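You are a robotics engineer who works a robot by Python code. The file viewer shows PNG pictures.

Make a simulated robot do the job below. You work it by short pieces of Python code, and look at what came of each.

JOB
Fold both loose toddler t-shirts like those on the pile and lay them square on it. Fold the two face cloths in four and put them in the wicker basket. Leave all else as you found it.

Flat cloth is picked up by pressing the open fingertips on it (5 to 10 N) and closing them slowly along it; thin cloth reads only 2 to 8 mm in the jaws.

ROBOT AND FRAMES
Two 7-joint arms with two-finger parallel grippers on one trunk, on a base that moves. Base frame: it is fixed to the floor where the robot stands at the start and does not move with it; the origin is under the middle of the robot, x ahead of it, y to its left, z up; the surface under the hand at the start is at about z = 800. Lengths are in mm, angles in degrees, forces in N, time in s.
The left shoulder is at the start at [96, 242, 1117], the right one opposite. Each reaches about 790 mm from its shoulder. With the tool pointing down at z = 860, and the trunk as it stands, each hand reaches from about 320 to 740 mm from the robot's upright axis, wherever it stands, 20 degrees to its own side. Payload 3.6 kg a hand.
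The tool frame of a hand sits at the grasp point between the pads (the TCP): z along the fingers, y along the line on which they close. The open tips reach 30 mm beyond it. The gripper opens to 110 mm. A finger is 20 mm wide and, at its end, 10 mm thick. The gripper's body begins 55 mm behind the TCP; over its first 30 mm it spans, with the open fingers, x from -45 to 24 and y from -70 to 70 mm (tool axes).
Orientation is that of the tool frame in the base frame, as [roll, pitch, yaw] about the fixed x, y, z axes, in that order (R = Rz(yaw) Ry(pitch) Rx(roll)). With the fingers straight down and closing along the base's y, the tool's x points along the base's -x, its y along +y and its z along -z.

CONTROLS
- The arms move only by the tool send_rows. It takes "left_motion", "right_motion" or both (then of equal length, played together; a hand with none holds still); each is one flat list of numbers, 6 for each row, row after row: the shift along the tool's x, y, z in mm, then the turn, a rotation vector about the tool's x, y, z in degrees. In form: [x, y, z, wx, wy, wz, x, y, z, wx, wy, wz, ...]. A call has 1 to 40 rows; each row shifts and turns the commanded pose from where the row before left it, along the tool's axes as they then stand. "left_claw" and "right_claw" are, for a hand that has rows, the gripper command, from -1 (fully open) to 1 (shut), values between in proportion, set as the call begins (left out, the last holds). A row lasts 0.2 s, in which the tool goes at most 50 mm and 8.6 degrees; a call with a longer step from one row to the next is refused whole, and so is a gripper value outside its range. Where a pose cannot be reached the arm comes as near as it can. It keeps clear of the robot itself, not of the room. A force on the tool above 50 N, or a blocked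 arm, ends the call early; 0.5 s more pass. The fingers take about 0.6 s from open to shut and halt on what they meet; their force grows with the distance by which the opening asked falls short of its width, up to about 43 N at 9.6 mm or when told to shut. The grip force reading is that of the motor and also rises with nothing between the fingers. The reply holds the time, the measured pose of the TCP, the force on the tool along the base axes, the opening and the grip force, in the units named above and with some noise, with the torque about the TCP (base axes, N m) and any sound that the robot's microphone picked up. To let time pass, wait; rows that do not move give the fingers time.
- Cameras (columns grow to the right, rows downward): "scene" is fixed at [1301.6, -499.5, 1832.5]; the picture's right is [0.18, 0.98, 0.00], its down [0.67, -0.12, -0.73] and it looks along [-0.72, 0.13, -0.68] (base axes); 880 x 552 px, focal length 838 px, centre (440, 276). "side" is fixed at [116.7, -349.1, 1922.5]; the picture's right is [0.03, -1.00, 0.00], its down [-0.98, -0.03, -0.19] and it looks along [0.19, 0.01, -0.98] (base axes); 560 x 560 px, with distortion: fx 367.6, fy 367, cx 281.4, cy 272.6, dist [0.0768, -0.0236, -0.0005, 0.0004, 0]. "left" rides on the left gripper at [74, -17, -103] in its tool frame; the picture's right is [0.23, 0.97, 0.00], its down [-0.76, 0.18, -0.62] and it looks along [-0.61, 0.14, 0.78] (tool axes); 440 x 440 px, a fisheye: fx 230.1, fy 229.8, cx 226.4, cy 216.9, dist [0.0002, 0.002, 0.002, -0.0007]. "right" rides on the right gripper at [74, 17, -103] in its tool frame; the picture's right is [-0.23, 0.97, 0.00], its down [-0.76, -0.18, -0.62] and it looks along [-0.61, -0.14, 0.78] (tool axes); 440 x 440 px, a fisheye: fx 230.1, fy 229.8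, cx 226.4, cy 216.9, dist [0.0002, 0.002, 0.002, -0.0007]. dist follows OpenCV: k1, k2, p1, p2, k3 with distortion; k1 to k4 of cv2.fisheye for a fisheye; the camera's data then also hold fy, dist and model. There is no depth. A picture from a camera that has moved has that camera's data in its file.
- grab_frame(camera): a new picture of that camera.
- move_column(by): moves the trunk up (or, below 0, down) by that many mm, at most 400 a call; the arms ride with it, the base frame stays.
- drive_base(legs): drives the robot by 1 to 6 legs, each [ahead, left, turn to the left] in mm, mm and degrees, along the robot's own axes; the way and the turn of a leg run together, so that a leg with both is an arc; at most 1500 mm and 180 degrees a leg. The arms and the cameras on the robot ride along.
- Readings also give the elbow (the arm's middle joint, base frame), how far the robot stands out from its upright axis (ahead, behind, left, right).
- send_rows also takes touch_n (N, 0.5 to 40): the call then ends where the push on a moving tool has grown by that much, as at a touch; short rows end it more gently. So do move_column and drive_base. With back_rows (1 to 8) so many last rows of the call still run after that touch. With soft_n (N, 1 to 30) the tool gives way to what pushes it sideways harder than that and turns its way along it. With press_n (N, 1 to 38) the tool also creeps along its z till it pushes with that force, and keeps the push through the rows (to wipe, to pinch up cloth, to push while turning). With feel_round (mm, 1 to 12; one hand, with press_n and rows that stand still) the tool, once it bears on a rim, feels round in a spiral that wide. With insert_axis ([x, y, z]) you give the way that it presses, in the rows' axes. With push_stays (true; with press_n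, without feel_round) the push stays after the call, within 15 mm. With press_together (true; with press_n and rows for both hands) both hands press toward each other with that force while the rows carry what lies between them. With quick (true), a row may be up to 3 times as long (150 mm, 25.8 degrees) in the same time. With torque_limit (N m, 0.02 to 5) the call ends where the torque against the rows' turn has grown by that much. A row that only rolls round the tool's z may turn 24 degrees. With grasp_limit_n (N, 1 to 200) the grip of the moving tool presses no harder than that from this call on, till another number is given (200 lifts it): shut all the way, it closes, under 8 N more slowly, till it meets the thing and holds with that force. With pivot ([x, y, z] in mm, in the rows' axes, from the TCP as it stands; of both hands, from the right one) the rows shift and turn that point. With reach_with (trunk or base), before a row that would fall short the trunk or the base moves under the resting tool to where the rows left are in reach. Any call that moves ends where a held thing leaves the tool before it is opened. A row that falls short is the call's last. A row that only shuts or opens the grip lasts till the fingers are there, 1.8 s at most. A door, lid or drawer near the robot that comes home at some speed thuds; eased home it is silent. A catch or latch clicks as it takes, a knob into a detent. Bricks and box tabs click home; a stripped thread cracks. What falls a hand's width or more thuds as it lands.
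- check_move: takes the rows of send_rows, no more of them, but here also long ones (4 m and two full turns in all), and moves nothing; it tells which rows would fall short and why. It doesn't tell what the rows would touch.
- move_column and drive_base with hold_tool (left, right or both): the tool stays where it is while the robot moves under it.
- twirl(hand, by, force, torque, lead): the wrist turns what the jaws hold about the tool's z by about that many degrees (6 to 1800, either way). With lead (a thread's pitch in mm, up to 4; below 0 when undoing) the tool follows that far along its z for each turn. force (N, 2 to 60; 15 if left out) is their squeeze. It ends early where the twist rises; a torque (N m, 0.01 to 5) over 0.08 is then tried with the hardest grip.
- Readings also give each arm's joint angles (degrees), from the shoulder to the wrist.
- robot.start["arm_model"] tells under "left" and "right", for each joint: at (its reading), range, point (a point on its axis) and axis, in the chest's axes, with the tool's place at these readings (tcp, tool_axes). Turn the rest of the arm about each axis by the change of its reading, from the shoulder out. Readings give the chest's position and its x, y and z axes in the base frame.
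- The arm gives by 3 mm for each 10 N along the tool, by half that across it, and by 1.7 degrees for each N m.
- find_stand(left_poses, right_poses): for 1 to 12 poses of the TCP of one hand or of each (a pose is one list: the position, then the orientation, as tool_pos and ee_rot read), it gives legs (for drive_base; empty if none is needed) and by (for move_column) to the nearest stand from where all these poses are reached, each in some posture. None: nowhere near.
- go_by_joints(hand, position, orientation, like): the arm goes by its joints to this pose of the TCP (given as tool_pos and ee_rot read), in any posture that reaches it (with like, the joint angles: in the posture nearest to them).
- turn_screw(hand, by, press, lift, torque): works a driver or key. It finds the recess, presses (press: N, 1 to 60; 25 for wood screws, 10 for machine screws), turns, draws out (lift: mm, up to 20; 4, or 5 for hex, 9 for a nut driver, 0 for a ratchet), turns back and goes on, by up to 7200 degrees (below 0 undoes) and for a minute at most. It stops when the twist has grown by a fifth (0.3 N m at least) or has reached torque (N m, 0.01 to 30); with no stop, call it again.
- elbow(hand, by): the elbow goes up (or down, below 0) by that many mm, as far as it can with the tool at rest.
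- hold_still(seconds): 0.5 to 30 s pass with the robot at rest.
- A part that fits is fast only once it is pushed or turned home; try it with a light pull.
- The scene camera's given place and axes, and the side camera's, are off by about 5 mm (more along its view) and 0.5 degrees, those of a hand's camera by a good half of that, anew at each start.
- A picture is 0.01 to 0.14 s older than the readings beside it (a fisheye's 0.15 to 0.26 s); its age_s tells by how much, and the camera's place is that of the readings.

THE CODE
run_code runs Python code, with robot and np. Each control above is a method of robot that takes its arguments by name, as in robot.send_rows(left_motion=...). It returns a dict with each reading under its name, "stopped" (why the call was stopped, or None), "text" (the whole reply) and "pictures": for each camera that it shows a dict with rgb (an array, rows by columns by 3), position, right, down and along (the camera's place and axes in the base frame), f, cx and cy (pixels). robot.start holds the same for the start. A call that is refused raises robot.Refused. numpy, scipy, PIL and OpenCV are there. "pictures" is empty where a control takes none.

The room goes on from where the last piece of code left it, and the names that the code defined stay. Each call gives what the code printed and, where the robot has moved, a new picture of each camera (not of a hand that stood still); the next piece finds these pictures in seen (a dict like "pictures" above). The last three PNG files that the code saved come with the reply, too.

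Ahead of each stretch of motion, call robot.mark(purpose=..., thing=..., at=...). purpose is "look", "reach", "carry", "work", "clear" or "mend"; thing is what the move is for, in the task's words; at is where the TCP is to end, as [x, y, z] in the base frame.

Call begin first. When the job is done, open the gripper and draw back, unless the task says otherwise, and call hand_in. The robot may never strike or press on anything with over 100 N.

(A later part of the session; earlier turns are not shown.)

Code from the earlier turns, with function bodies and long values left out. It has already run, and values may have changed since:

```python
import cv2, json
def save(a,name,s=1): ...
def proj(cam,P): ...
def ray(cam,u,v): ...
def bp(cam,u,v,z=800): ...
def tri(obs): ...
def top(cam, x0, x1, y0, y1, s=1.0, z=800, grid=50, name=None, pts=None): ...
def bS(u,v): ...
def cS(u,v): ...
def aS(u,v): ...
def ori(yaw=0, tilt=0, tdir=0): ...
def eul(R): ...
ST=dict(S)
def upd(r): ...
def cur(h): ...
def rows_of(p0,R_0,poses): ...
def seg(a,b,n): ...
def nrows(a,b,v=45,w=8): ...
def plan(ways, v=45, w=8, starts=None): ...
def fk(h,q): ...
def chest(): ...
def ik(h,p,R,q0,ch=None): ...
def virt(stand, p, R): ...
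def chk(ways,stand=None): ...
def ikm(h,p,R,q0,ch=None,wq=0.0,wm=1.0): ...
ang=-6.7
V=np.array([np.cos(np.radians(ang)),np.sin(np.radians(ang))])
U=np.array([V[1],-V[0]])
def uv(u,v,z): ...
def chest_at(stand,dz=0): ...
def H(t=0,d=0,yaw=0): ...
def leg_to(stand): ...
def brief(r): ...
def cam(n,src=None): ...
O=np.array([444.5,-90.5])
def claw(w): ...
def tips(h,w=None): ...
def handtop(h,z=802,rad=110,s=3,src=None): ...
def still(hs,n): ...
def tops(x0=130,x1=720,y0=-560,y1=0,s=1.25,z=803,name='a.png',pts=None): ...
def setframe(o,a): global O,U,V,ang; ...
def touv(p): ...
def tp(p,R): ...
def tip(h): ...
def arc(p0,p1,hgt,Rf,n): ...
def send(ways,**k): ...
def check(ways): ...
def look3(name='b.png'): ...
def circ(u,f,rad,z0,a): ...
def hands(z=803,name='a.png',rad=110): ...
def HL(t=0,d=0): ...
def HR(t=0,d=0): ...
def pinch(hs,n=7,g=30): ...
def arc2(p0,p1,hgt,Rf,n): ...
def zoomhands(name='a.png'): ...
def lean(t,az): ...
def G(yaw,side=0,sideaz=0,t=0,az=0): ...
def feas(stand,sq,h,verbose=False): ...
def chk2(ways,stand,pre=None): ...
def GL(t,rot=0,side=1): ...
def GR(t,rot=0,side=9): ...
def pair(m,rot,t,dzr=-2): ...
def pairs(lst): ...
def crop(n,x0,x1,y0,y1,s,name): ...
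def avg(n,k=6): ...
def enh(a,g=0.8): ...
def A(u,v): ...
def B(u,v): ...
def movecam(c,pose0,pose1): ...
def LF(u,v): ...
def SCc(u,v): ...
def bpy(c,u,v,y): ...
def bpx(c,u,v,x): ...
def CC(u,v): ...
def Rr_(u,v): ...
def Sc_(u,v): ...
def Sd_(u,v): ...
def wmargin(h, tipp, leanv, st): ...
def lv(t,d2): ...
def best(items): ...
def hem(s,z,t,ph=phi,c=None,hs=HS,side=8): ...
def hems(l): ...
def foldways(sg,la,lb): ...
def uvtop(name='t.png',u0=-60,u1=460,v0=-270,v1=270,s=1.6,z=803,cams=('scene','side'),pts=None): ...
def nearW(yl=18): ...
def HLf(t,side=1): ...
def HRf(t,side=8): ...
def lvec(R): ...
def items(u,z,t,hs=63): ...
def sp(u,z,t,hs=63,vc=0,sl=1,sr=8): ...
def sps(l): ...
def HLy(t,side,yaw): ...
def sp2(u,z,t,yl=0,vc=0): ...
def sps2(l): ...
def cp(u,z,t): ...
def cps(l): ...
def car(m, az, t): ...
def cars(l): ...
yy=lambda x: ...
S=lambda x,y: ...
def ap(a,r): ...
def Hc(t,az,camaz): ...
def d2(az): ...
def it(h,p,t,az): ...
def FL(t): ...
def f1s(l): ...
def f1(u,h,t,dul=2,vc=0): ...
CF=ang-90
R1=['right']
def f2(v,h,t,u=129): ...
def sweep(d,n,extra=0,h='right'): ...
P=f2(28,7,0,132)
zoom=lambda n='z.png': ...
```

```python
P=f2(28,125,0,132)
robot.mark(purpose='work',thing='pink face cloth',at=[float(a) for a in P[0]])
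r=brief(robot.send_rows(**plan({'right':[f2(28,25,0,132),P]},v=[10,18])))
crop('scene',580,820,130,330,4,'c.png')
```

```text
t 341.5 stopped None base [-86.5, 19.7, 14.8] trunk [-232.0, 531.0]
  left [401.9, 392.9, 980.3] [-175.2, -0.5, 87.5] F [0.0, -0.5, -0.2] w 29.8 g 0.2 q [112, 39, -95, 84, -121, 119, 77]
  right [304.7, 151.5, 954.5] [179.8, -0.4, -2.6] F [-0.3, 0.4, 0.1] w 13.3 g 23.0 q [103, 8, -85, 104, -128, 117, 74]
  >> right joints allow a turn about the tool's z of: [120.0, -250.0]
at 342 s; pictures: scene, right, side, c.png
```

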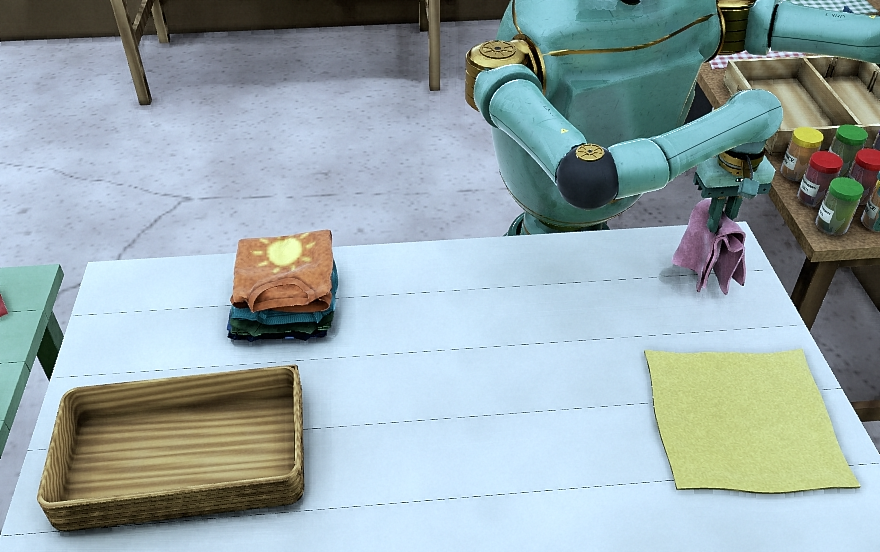

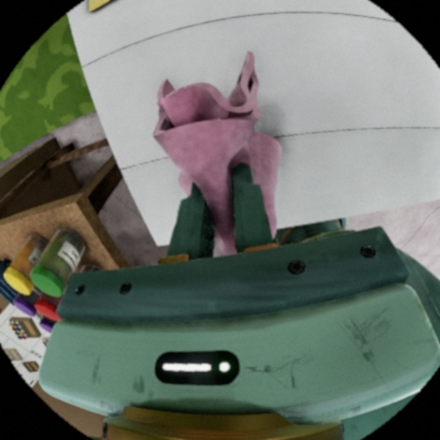

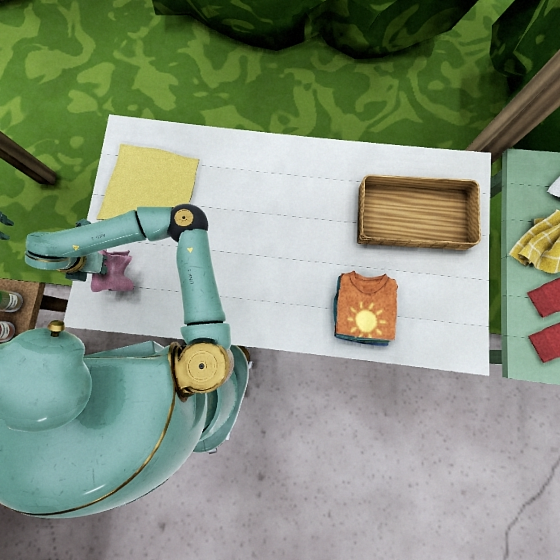

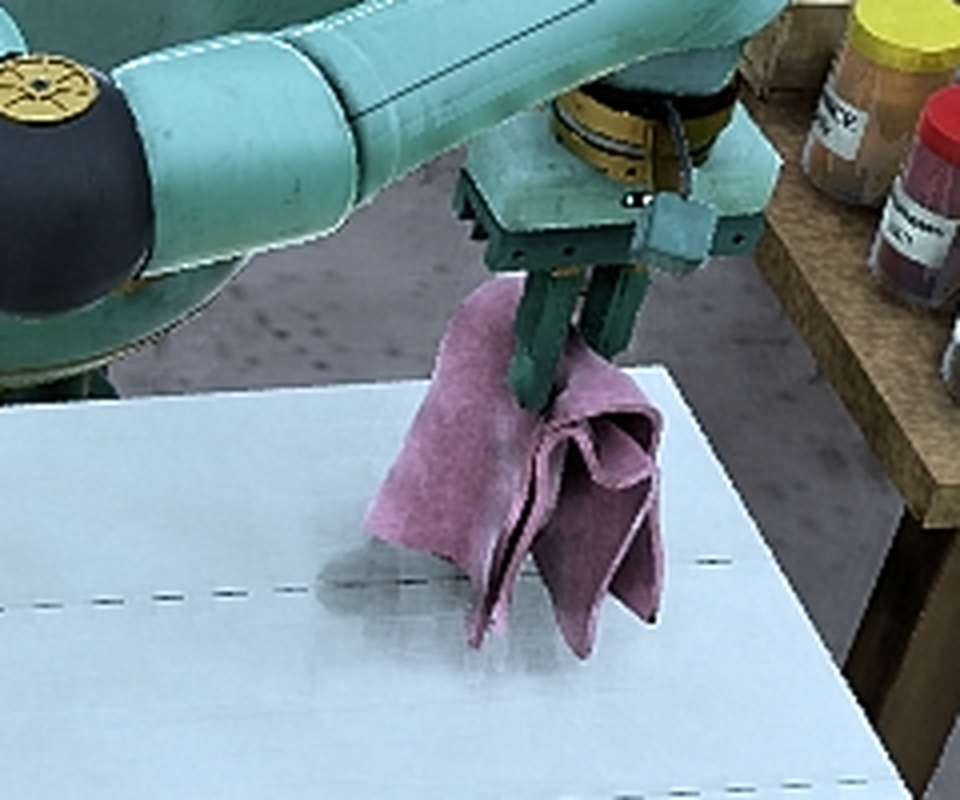

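```python
tops(380,700,-980,-520,1.6,808,'a.png')
tops(380,700,-980,-520,1.6,869,'b.png')
crop('scene',20,330,340,545,3.5,'c.png')
sc=cam('scene'); rc=cam('right')
```

```text
(obs)
at 343 s; pictures: a.png, b.png, c.png
```

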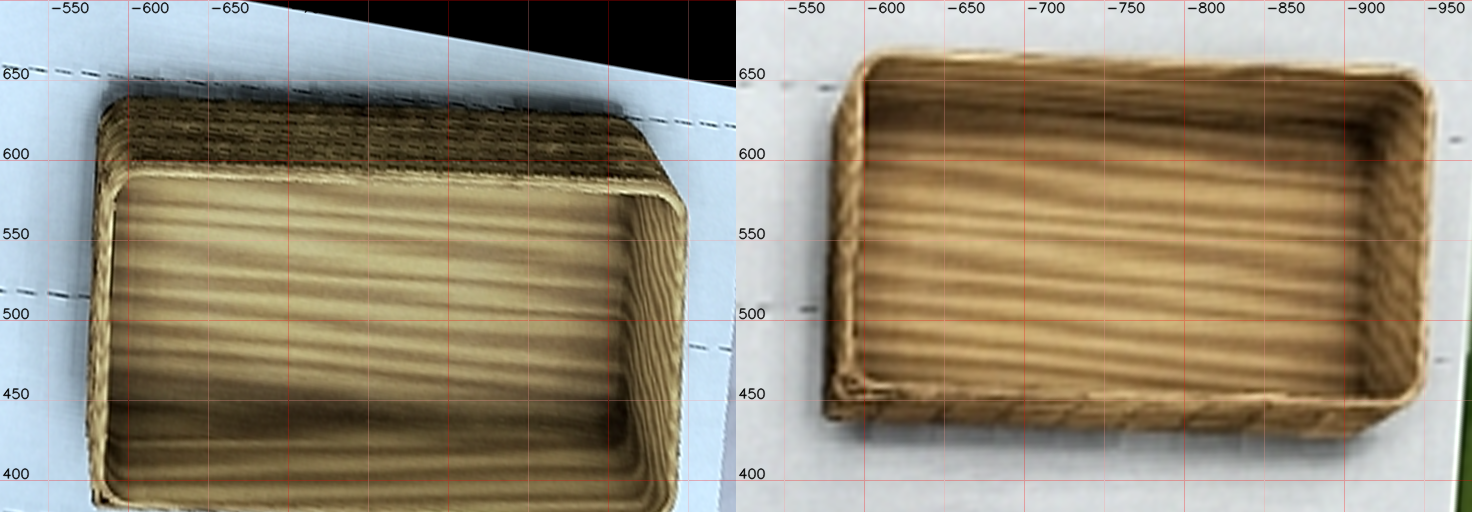

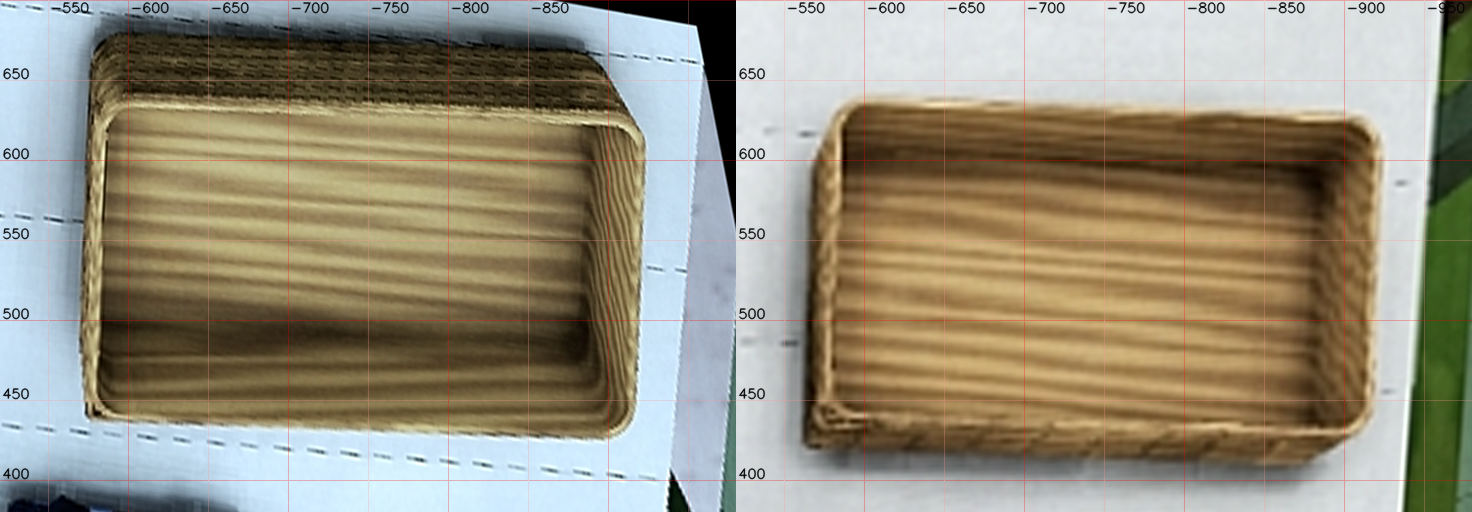

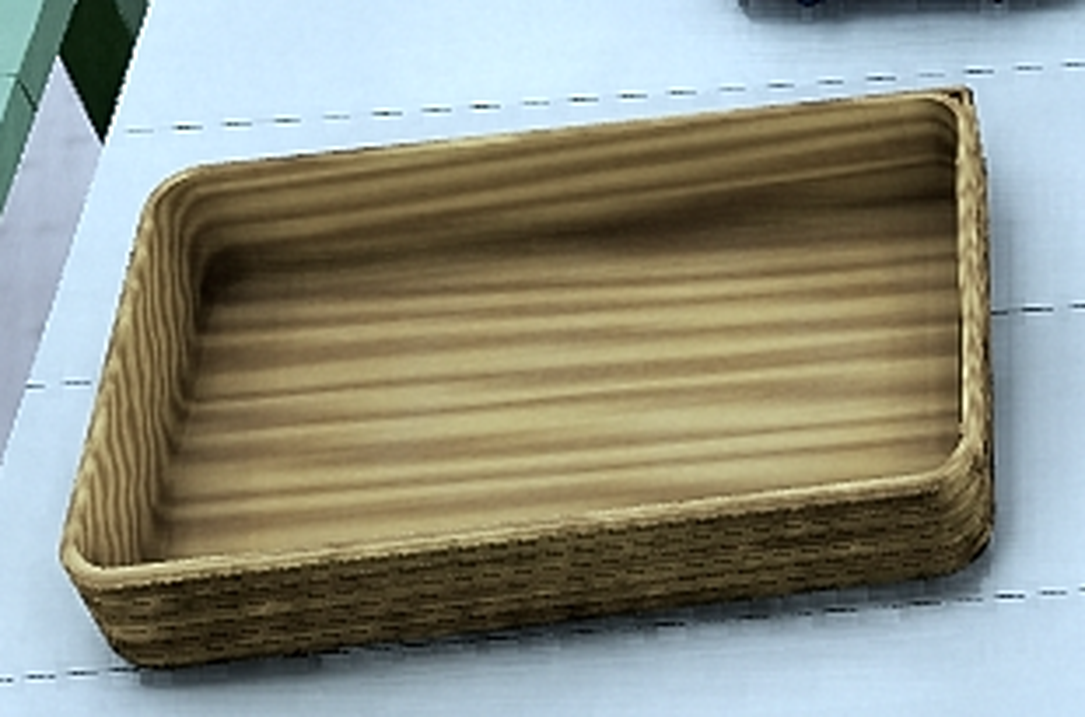

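```python
def onx(c,u,v,x):
    w=ray(c,u,v); return c['position']+w*(x-c['position'][0])/w[0]
for n,(u,v),xs in [('farR',(698.5,292),(350,365)),('farL1',(726,294),(350,365)),('farL2',(743.5,285.5),(340,355)),('nearR',(671.5,262),(245,260))]:
    print(n,[np.round(onx(sc,u,v,x)) for x in xs])
print(tri([(sc,698.5,292),(rc,250,52)]))
print(tri([(sc,726,294),(rc,167,79)]))
print(tri([(sc,671.5,262),(rc,281,143)]))
print(tip('right'))
def bx(y): return 537+(y+590)*(11/320)
def fb(y,z,t,dx=0):  # t>0 leans toward -y
    return tp([bx(y)+dx,y,z],Hc(t,-92,-2))
Sb=(-82,-480,0)
way=[fb(-600,990,20),fb(-615,925,35),fb(-660,885,40),fb(-700,850,43),fb(-715,825,45),fb(-770,850,40),fb(-780,950,20)]
print(chk2({'right':way},Sb))
way2=[fb(-890,990,-20),fb(-880,925,-35),fb(-840,885,-40),fb(-800,850,-43),fb(-790,835,-40),fb(-740,860,-35),fb(-730,950,-20)]
print(chk2({'right':way2},Sb))
print(virt(Sb,*way[0]))
```

```text
farR [array([350., 120., 821.]), array([365., 110., 837.])]
farL1 [array([350., 174., 807.]), array([365., 164., 823.])]
farL2 [array([340., 210., 812.]), array([355., 199., 828.])]
nearR [array([245., 116., 799.]), array([260., 107., 813.])]
(array([378.23584594, 107.13316465, 847.14223085]), [4.9, 4.9])
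(array([373.33782212, 175.77397896, 828.76439277]), [15.6, 15.6])
(array([281.1811946 ,  98.05555149, 830.6527306 ]), [3.1, 3.1])
[304.90447054 151.38588759 924.50091384]
every row is in reach
every row is in reach
(array([ 544.55804443,   51.70868639, 1018.19077862]), Rotation.from_matrix(array([[ 9.75149354e-01,  2.08187488e-01, -7.57740489e-02],
                            [ 2.21548498e-01, -9.16340652e-01,  3.33520722e-01],
                            [-2.77555756e-17, -3.42020143e-01, -9.39692621e-01]])))
at 343 s; pictures: scene, side
```

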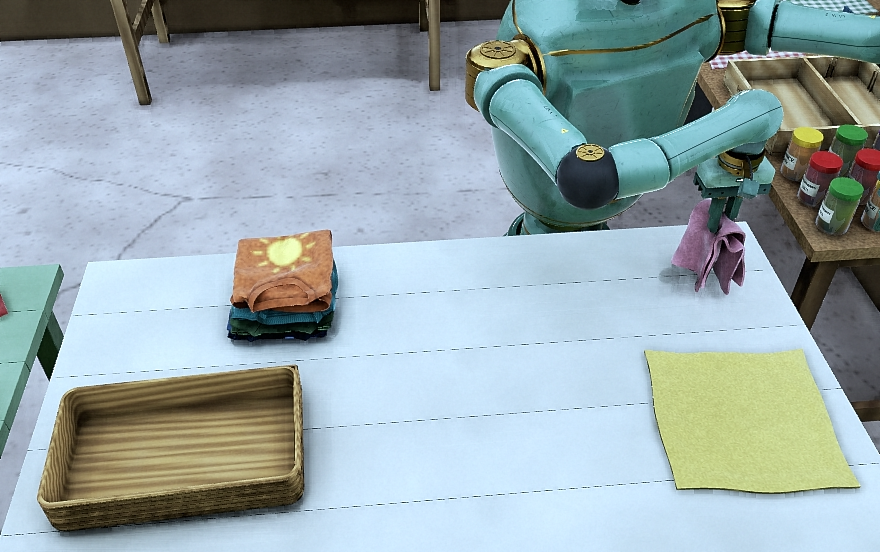

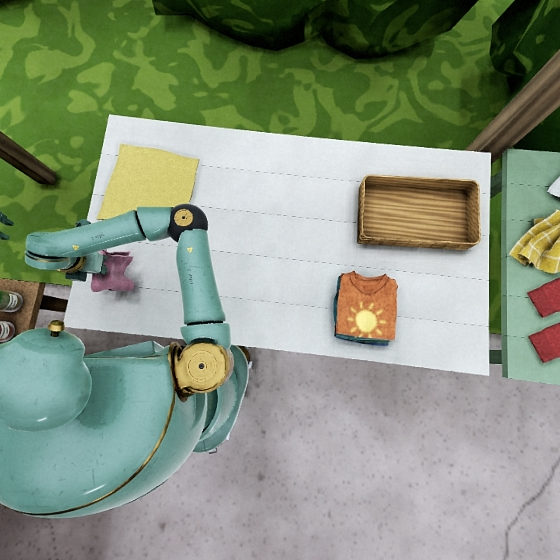

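```python
Sb=(-80,-455,0)
W0=tp([535,-490,950],Hc(22,-92,-2))
pre=virt(Sb,*W0); print(pre[0])
print(chk2({'right':way},Sb,pre={'right':[pre]}))
print(chk2({'right':way2},Sb,pre={'right':[pre]}))
robot.mark(purpose='carry',thing='pink face cloth',at=[float(a) for a in W0[0]])
r=brief(robot.send_rows(**plan({'right':[pre]},v=30,w=5)))
print(leg_to(Sb))
r=brief(robot.drive_base(legs=[leg_to(Sb)]))
crop('scene',20,480,200,545,2.6,'c.png')
```

```text
[519.52679136 132.0014012  977.81551564]
every row is in reach
every row is in reach
t 345.6 stopped None base [-86.5, 19.7, 14.8] trunk [-232.0, 531.0]
  left [401.9, 392.9, 980.4] [-175.2, -0.5, 87.5] F [-0.1, -0.6, -0.3] w 29.8 g 0.1 q [112, 39, -95, 84, -121, 119, 77]
  right [519.5, 132.1, 976.8] [-158.1, 0.2, 12.8] F [-1.4, 0.3, 0.0] w 12.4 g 23.7 q [100, 18, -78, 68, -113, 99, 21]
  >> right joints allow a turn about the tool's z of: [170.0, -190.0]
[-54.84575899540566, -472.89709697936433, -14.800000000000002]
t 348.7 stopped None base [-73.7, -460.2, 0.5] trunk [-232.0, 531.0]
  left [489.1, -216.1, 979.7] [-175.2, -0.4, 72.9] F [0.1, -0.5, 0.4] w 29.8 g 0.1 q [112, 39, -95, 84, -121, 119, 77]
  right [537.2, -498.0, 976.6] [-158.1, 0.2, -1.6] F [-1.1, 0.6, -0.4] w 12.4 g 22.5 q [100, 18, -78, 68, -113, 99, 21]
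at 349 s; pictures: scene, right, left, side, c.png
```

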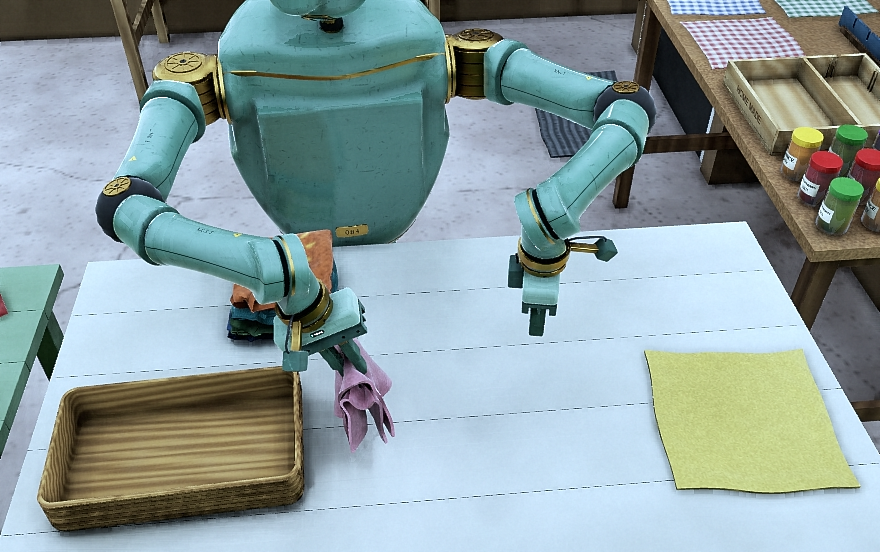

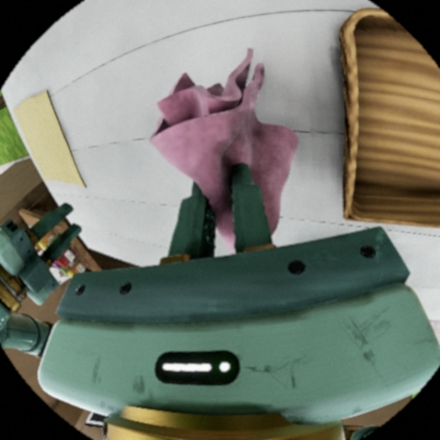

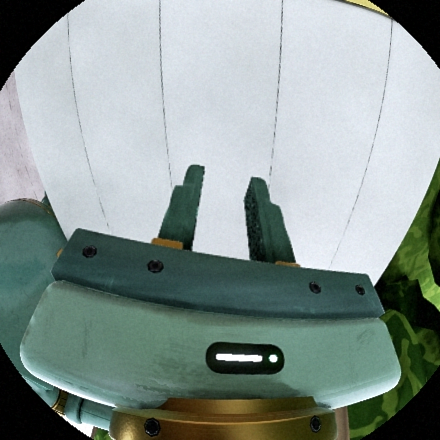

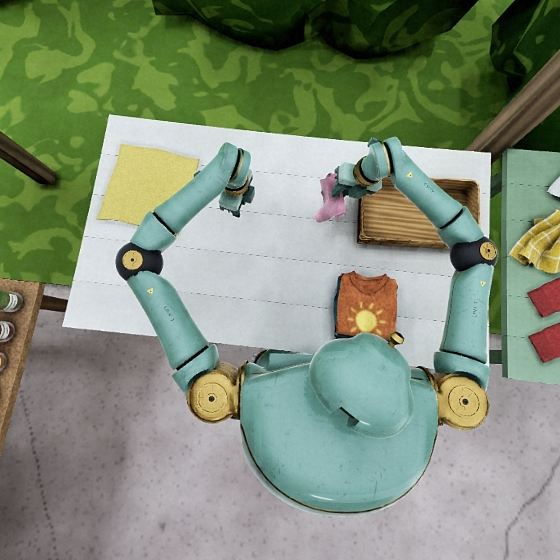

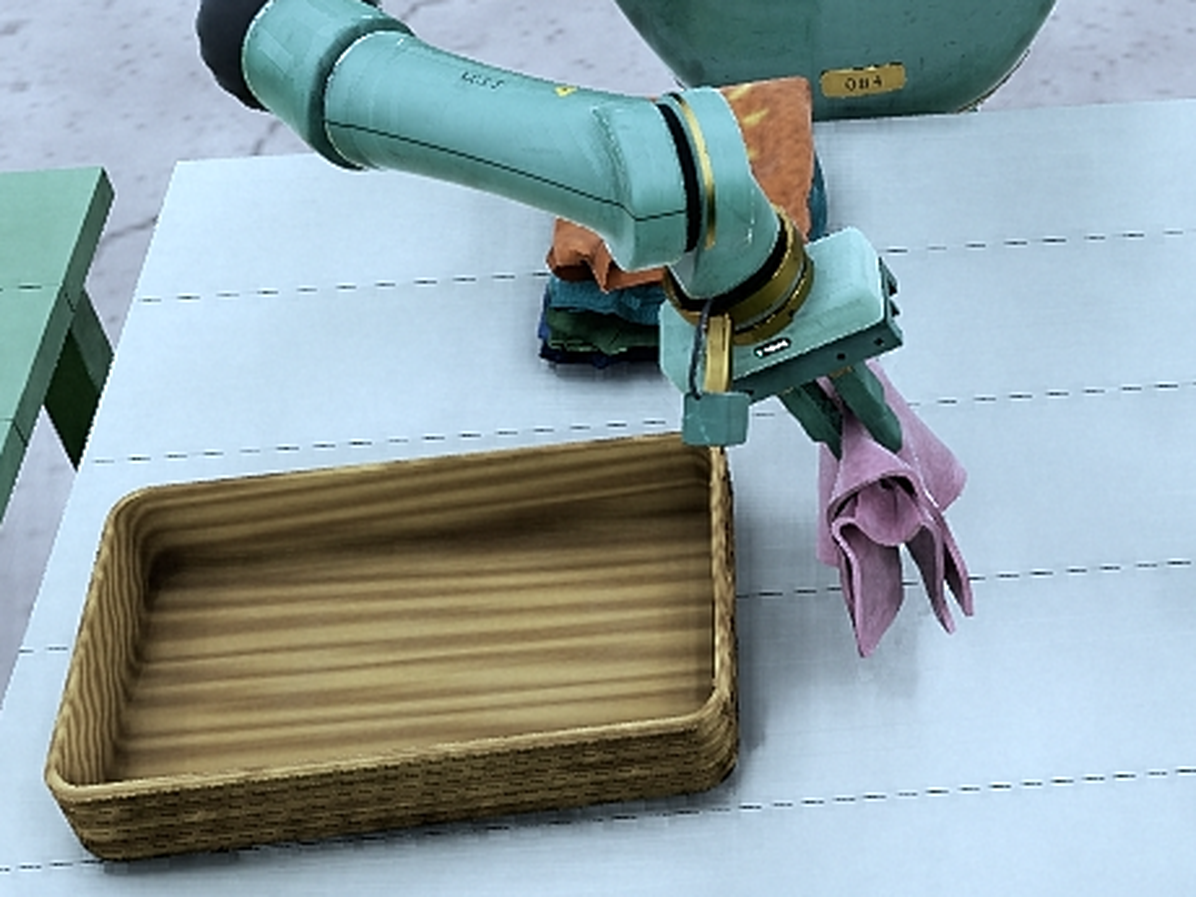

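```python
print(proj(cam('scene'),tip('right')), (20+850/2.6,200+452/2.6))
P=fb(-652,878,40)
robot.mark(purpose='carry',thing='pink face cloth',at=[float(a) for a in fb(-705,830,42)[0]])
r=brief(robot.send_rows(**plan({'right':[fb(-560,922,30),fb(-612,903,36),P]},v=[25,18,14],w=4)))
crop('scene',100,400,280,520,3.6,'c.png')
```

```text
[357.10913077 371.10372101] (346.9230769230769, 373.8461538461538)
t 354.7 stopped None base [-73.7, -460.2, 0.5] trunk [-232.0, 531.0]
  left [489.2, -217.2, 980.0] [-175.2, -0.5, 72.9] F [0.4, -0.7, 0.0] w 29.8 g 0.1 q [112, 39, -95, 84, -121, 119, 77]
  right [534.0, -671.6, 900.8] [-140.1, 0.1, -2.0] F [-1.9, 0.9, 0.4] w 12.1 g 21.9 q [82, 43, -67, 72, -97, 90, -2]
  >> right joints allow a turn about the tool's z of: [180.0, -170.0]
at 355 s; pictures: scene, right, side, c.png
```

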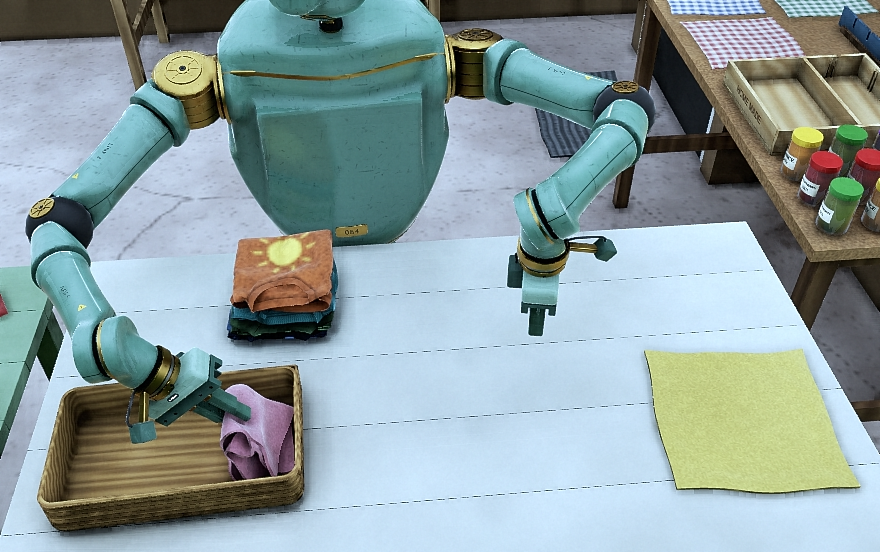

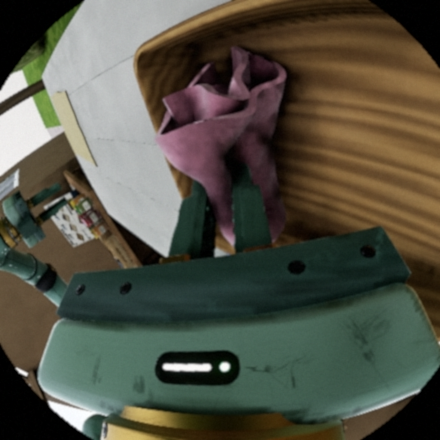

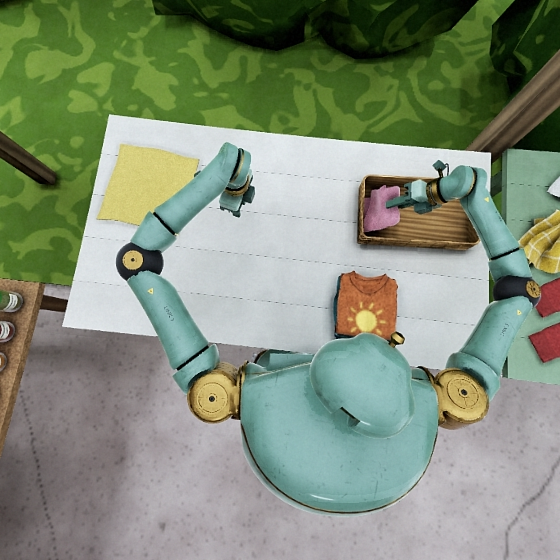

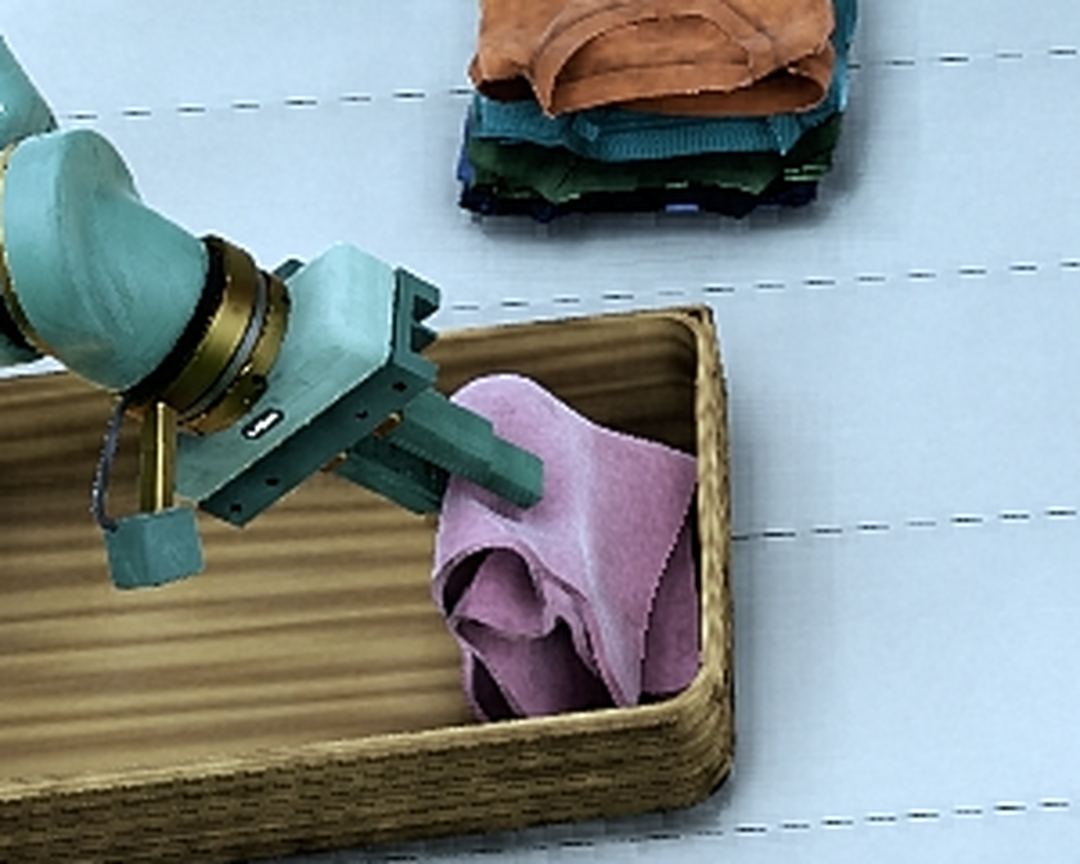

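```python
P=fb(-712,832,45)
print(chk({'right':[P,fb(-762,836,40)]}))
r=brief(robot.send_rows(**plan({'right':[fb(-688,852,43),P]},v=[12,10],w=4)))
crop('scene',80,380,290,530,3.6,'c.png')
save(cam('right')['rgb'][0:280,90:370],'d.png',3)
```

```text
every row is in reach
t 356.8 stopped None base [-73.7, -460.2, 0.5] trunk [-232.0, 531.0]
  left [489.1, -217.2, 980.0] [-175.2, -0.5, 72.9] F [0.3, -0.6, -0.3] w 29.8 g 0.0 q [112, 39, -95, 84, -121, 119, 77]
  right [532.2, -733.3, 853.2] [-134.8, -0.3, -1.9] F [-2.2, 1.1, 0.1] w 12.1 g 21.2 q [76, 46, -65, 61, -90, 91, -20]
  >> right joints allow a turn about the tool's z of: [190.0, -150.0]
at 357 s; pictures: scene, right, side, c.png, d.png
```

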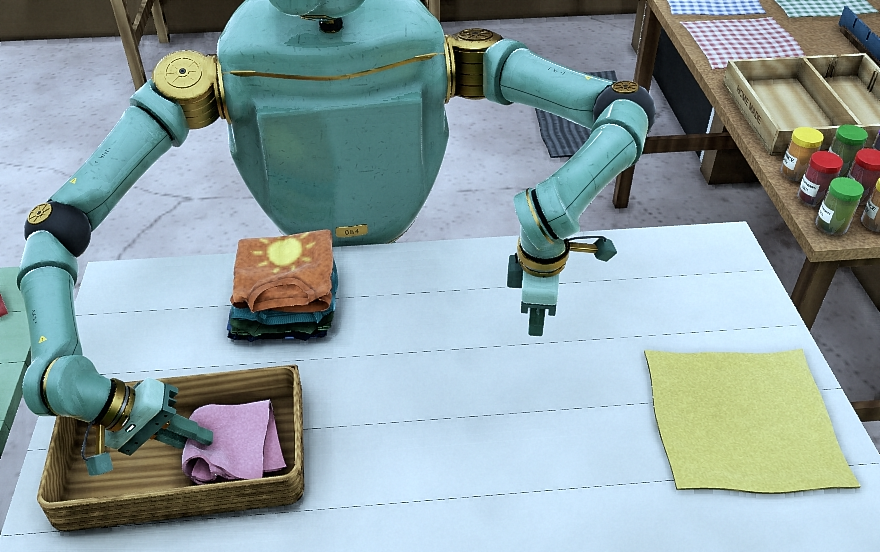

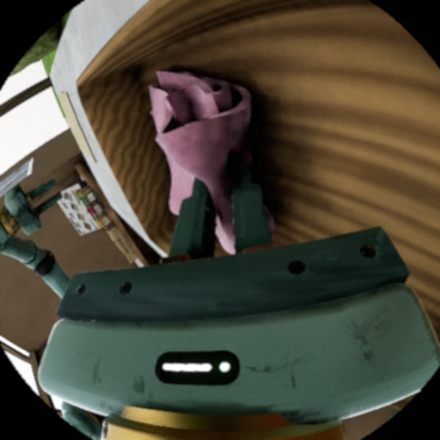

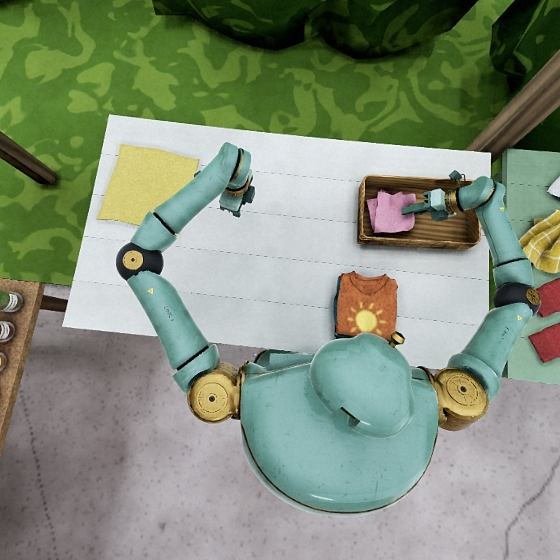

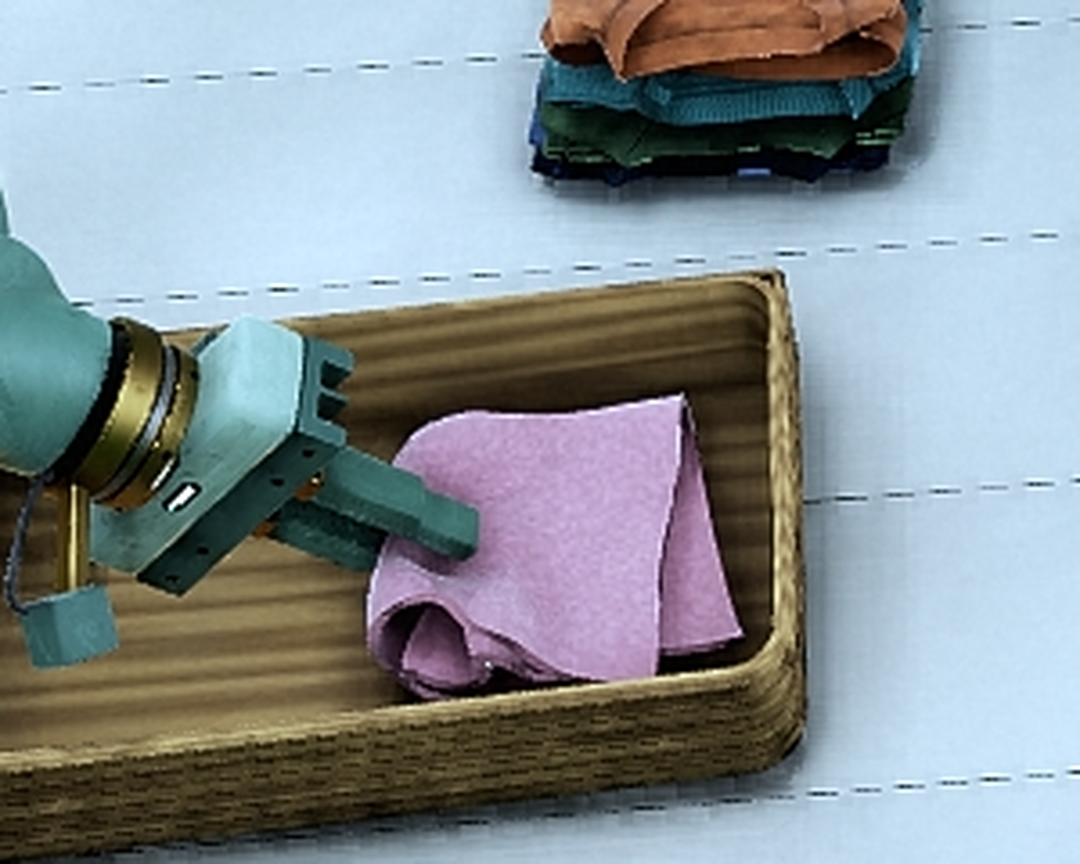

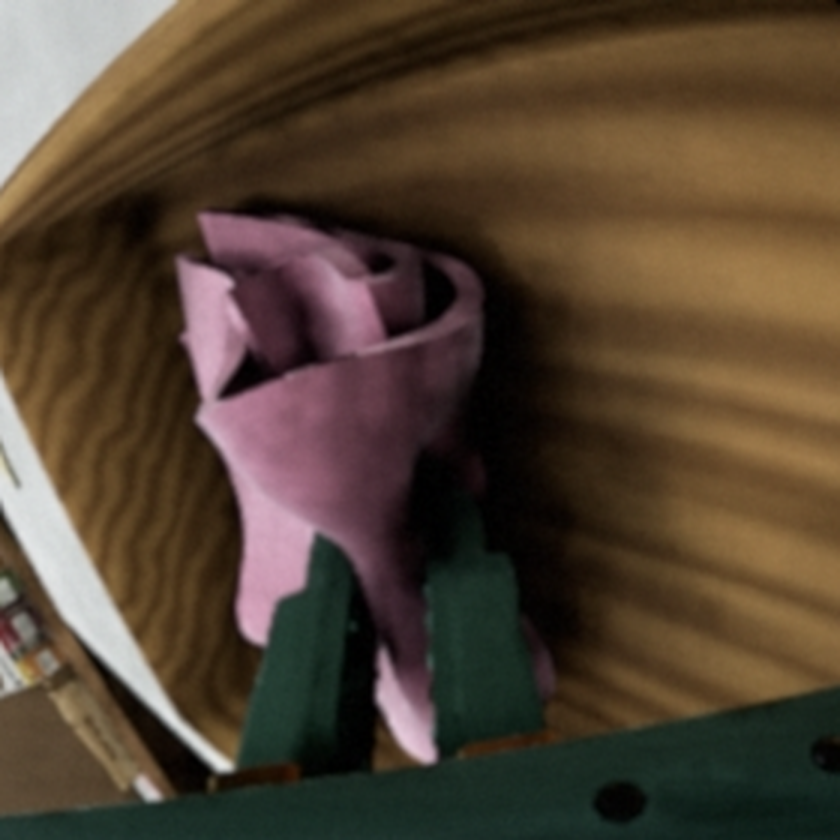

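```python
P=fb(-764,846,40)
robot.mark(purpose='clear',thing='pink face cloth',at=[float(a) for a in P[0]])
r=brief(robot.send_rows(**plan({'right':[fb(-714,834,45),fb(-717,836,45),fb(-745,839,43),P]},v=[3,4,10,12],w=4),right_claw=claw(34)))
crop('scene',80,380,290,530,3.6,'c.png')
save(cam('right')['rgb'][0:280,70:350],'d.png',3)
```

```text
t 358.6 stopped None base [-73.7, -460.2, 0.5] trunk [-232.0, 531.0]
  left [489.1, -217.3, 980.1] [-175.2, -0.5, 72.9] F [0.2, -0.9, -0.1] w 29.8 g 0.0 q [112, 39, -95, 84, -121, 119, 77]
  right [530.6, -783.4, 870.2] [-139.9, 0.4, -2.1] F [-1.8, 1.2, 0.0] w 34.1 g 0.1 q [81, 49, -69, 58, -94, 98, -25]
  >> right joints allow a turn about the tool's z of: [200.0, -140.0]
at 359 s; pictures: scene, right, side, c.png, d.png
```

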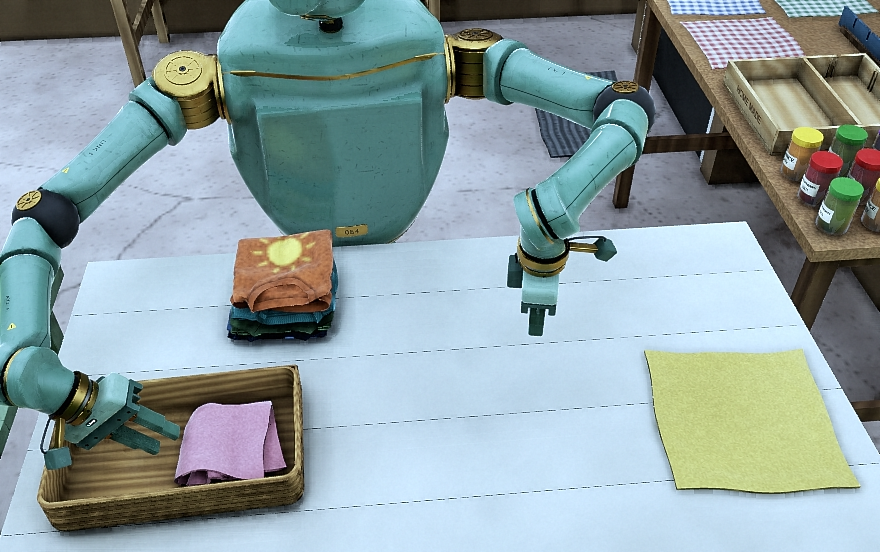

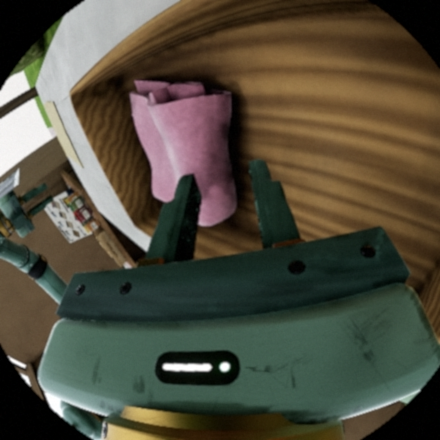

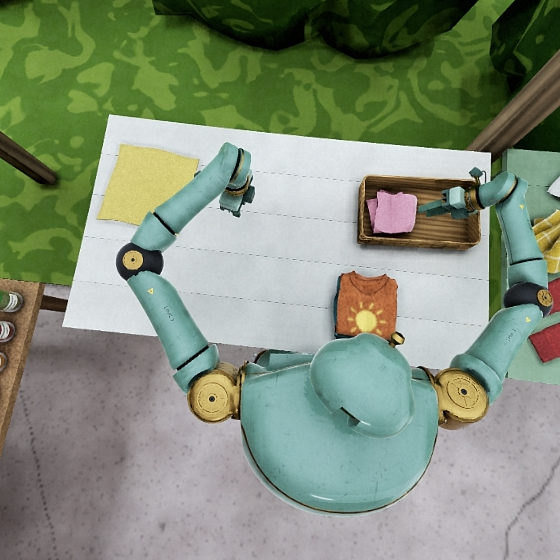

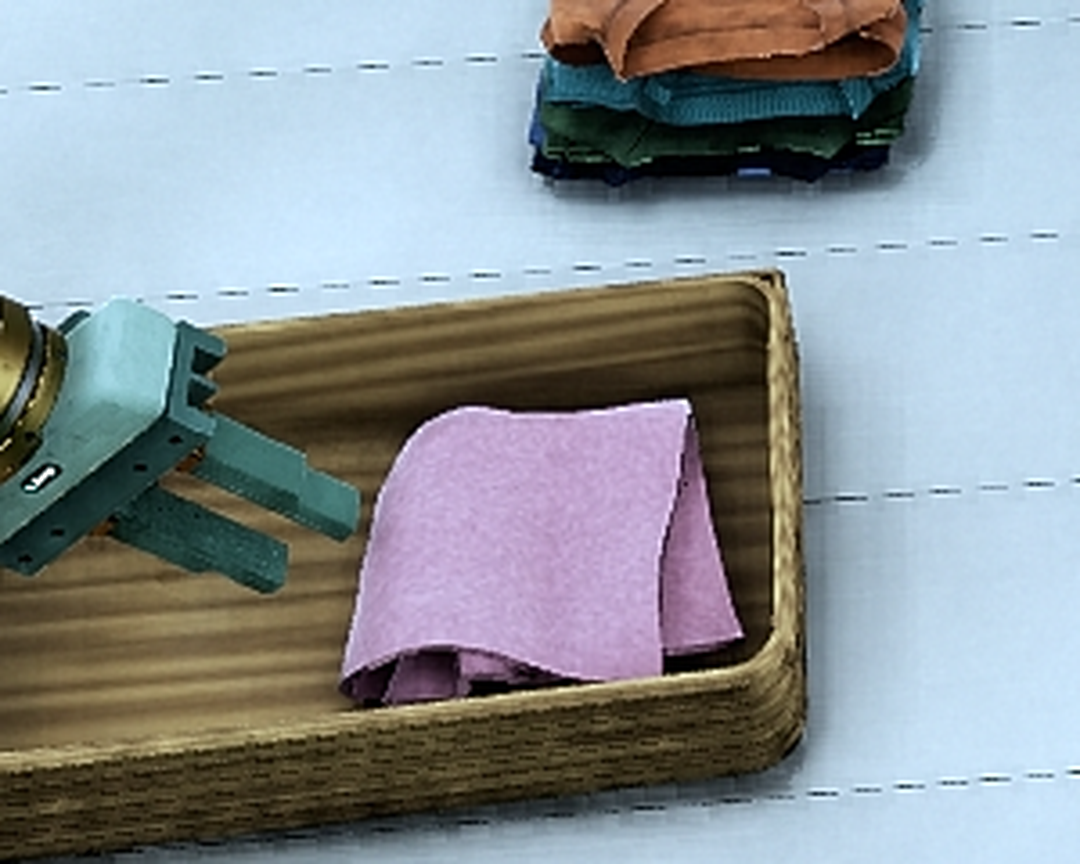

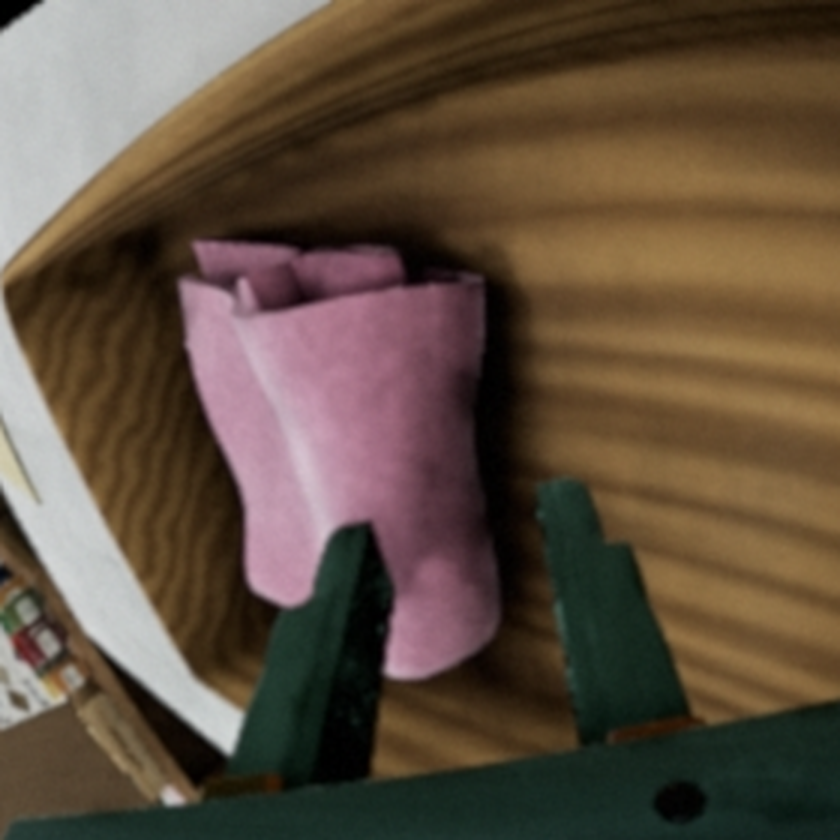

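```python
tops(430,650,-790,-570,3,818,'a.png')
sc=cam('scene'); sd=cam('side'); rc=cam('right')
save(sd['rgb'][170:255,350:440],'b.png',10)
save(sc['rgb'][385:500,160:305],'c.png',7)
```

```text
at 359 s; pictures: a.png, b.png, c.png
```

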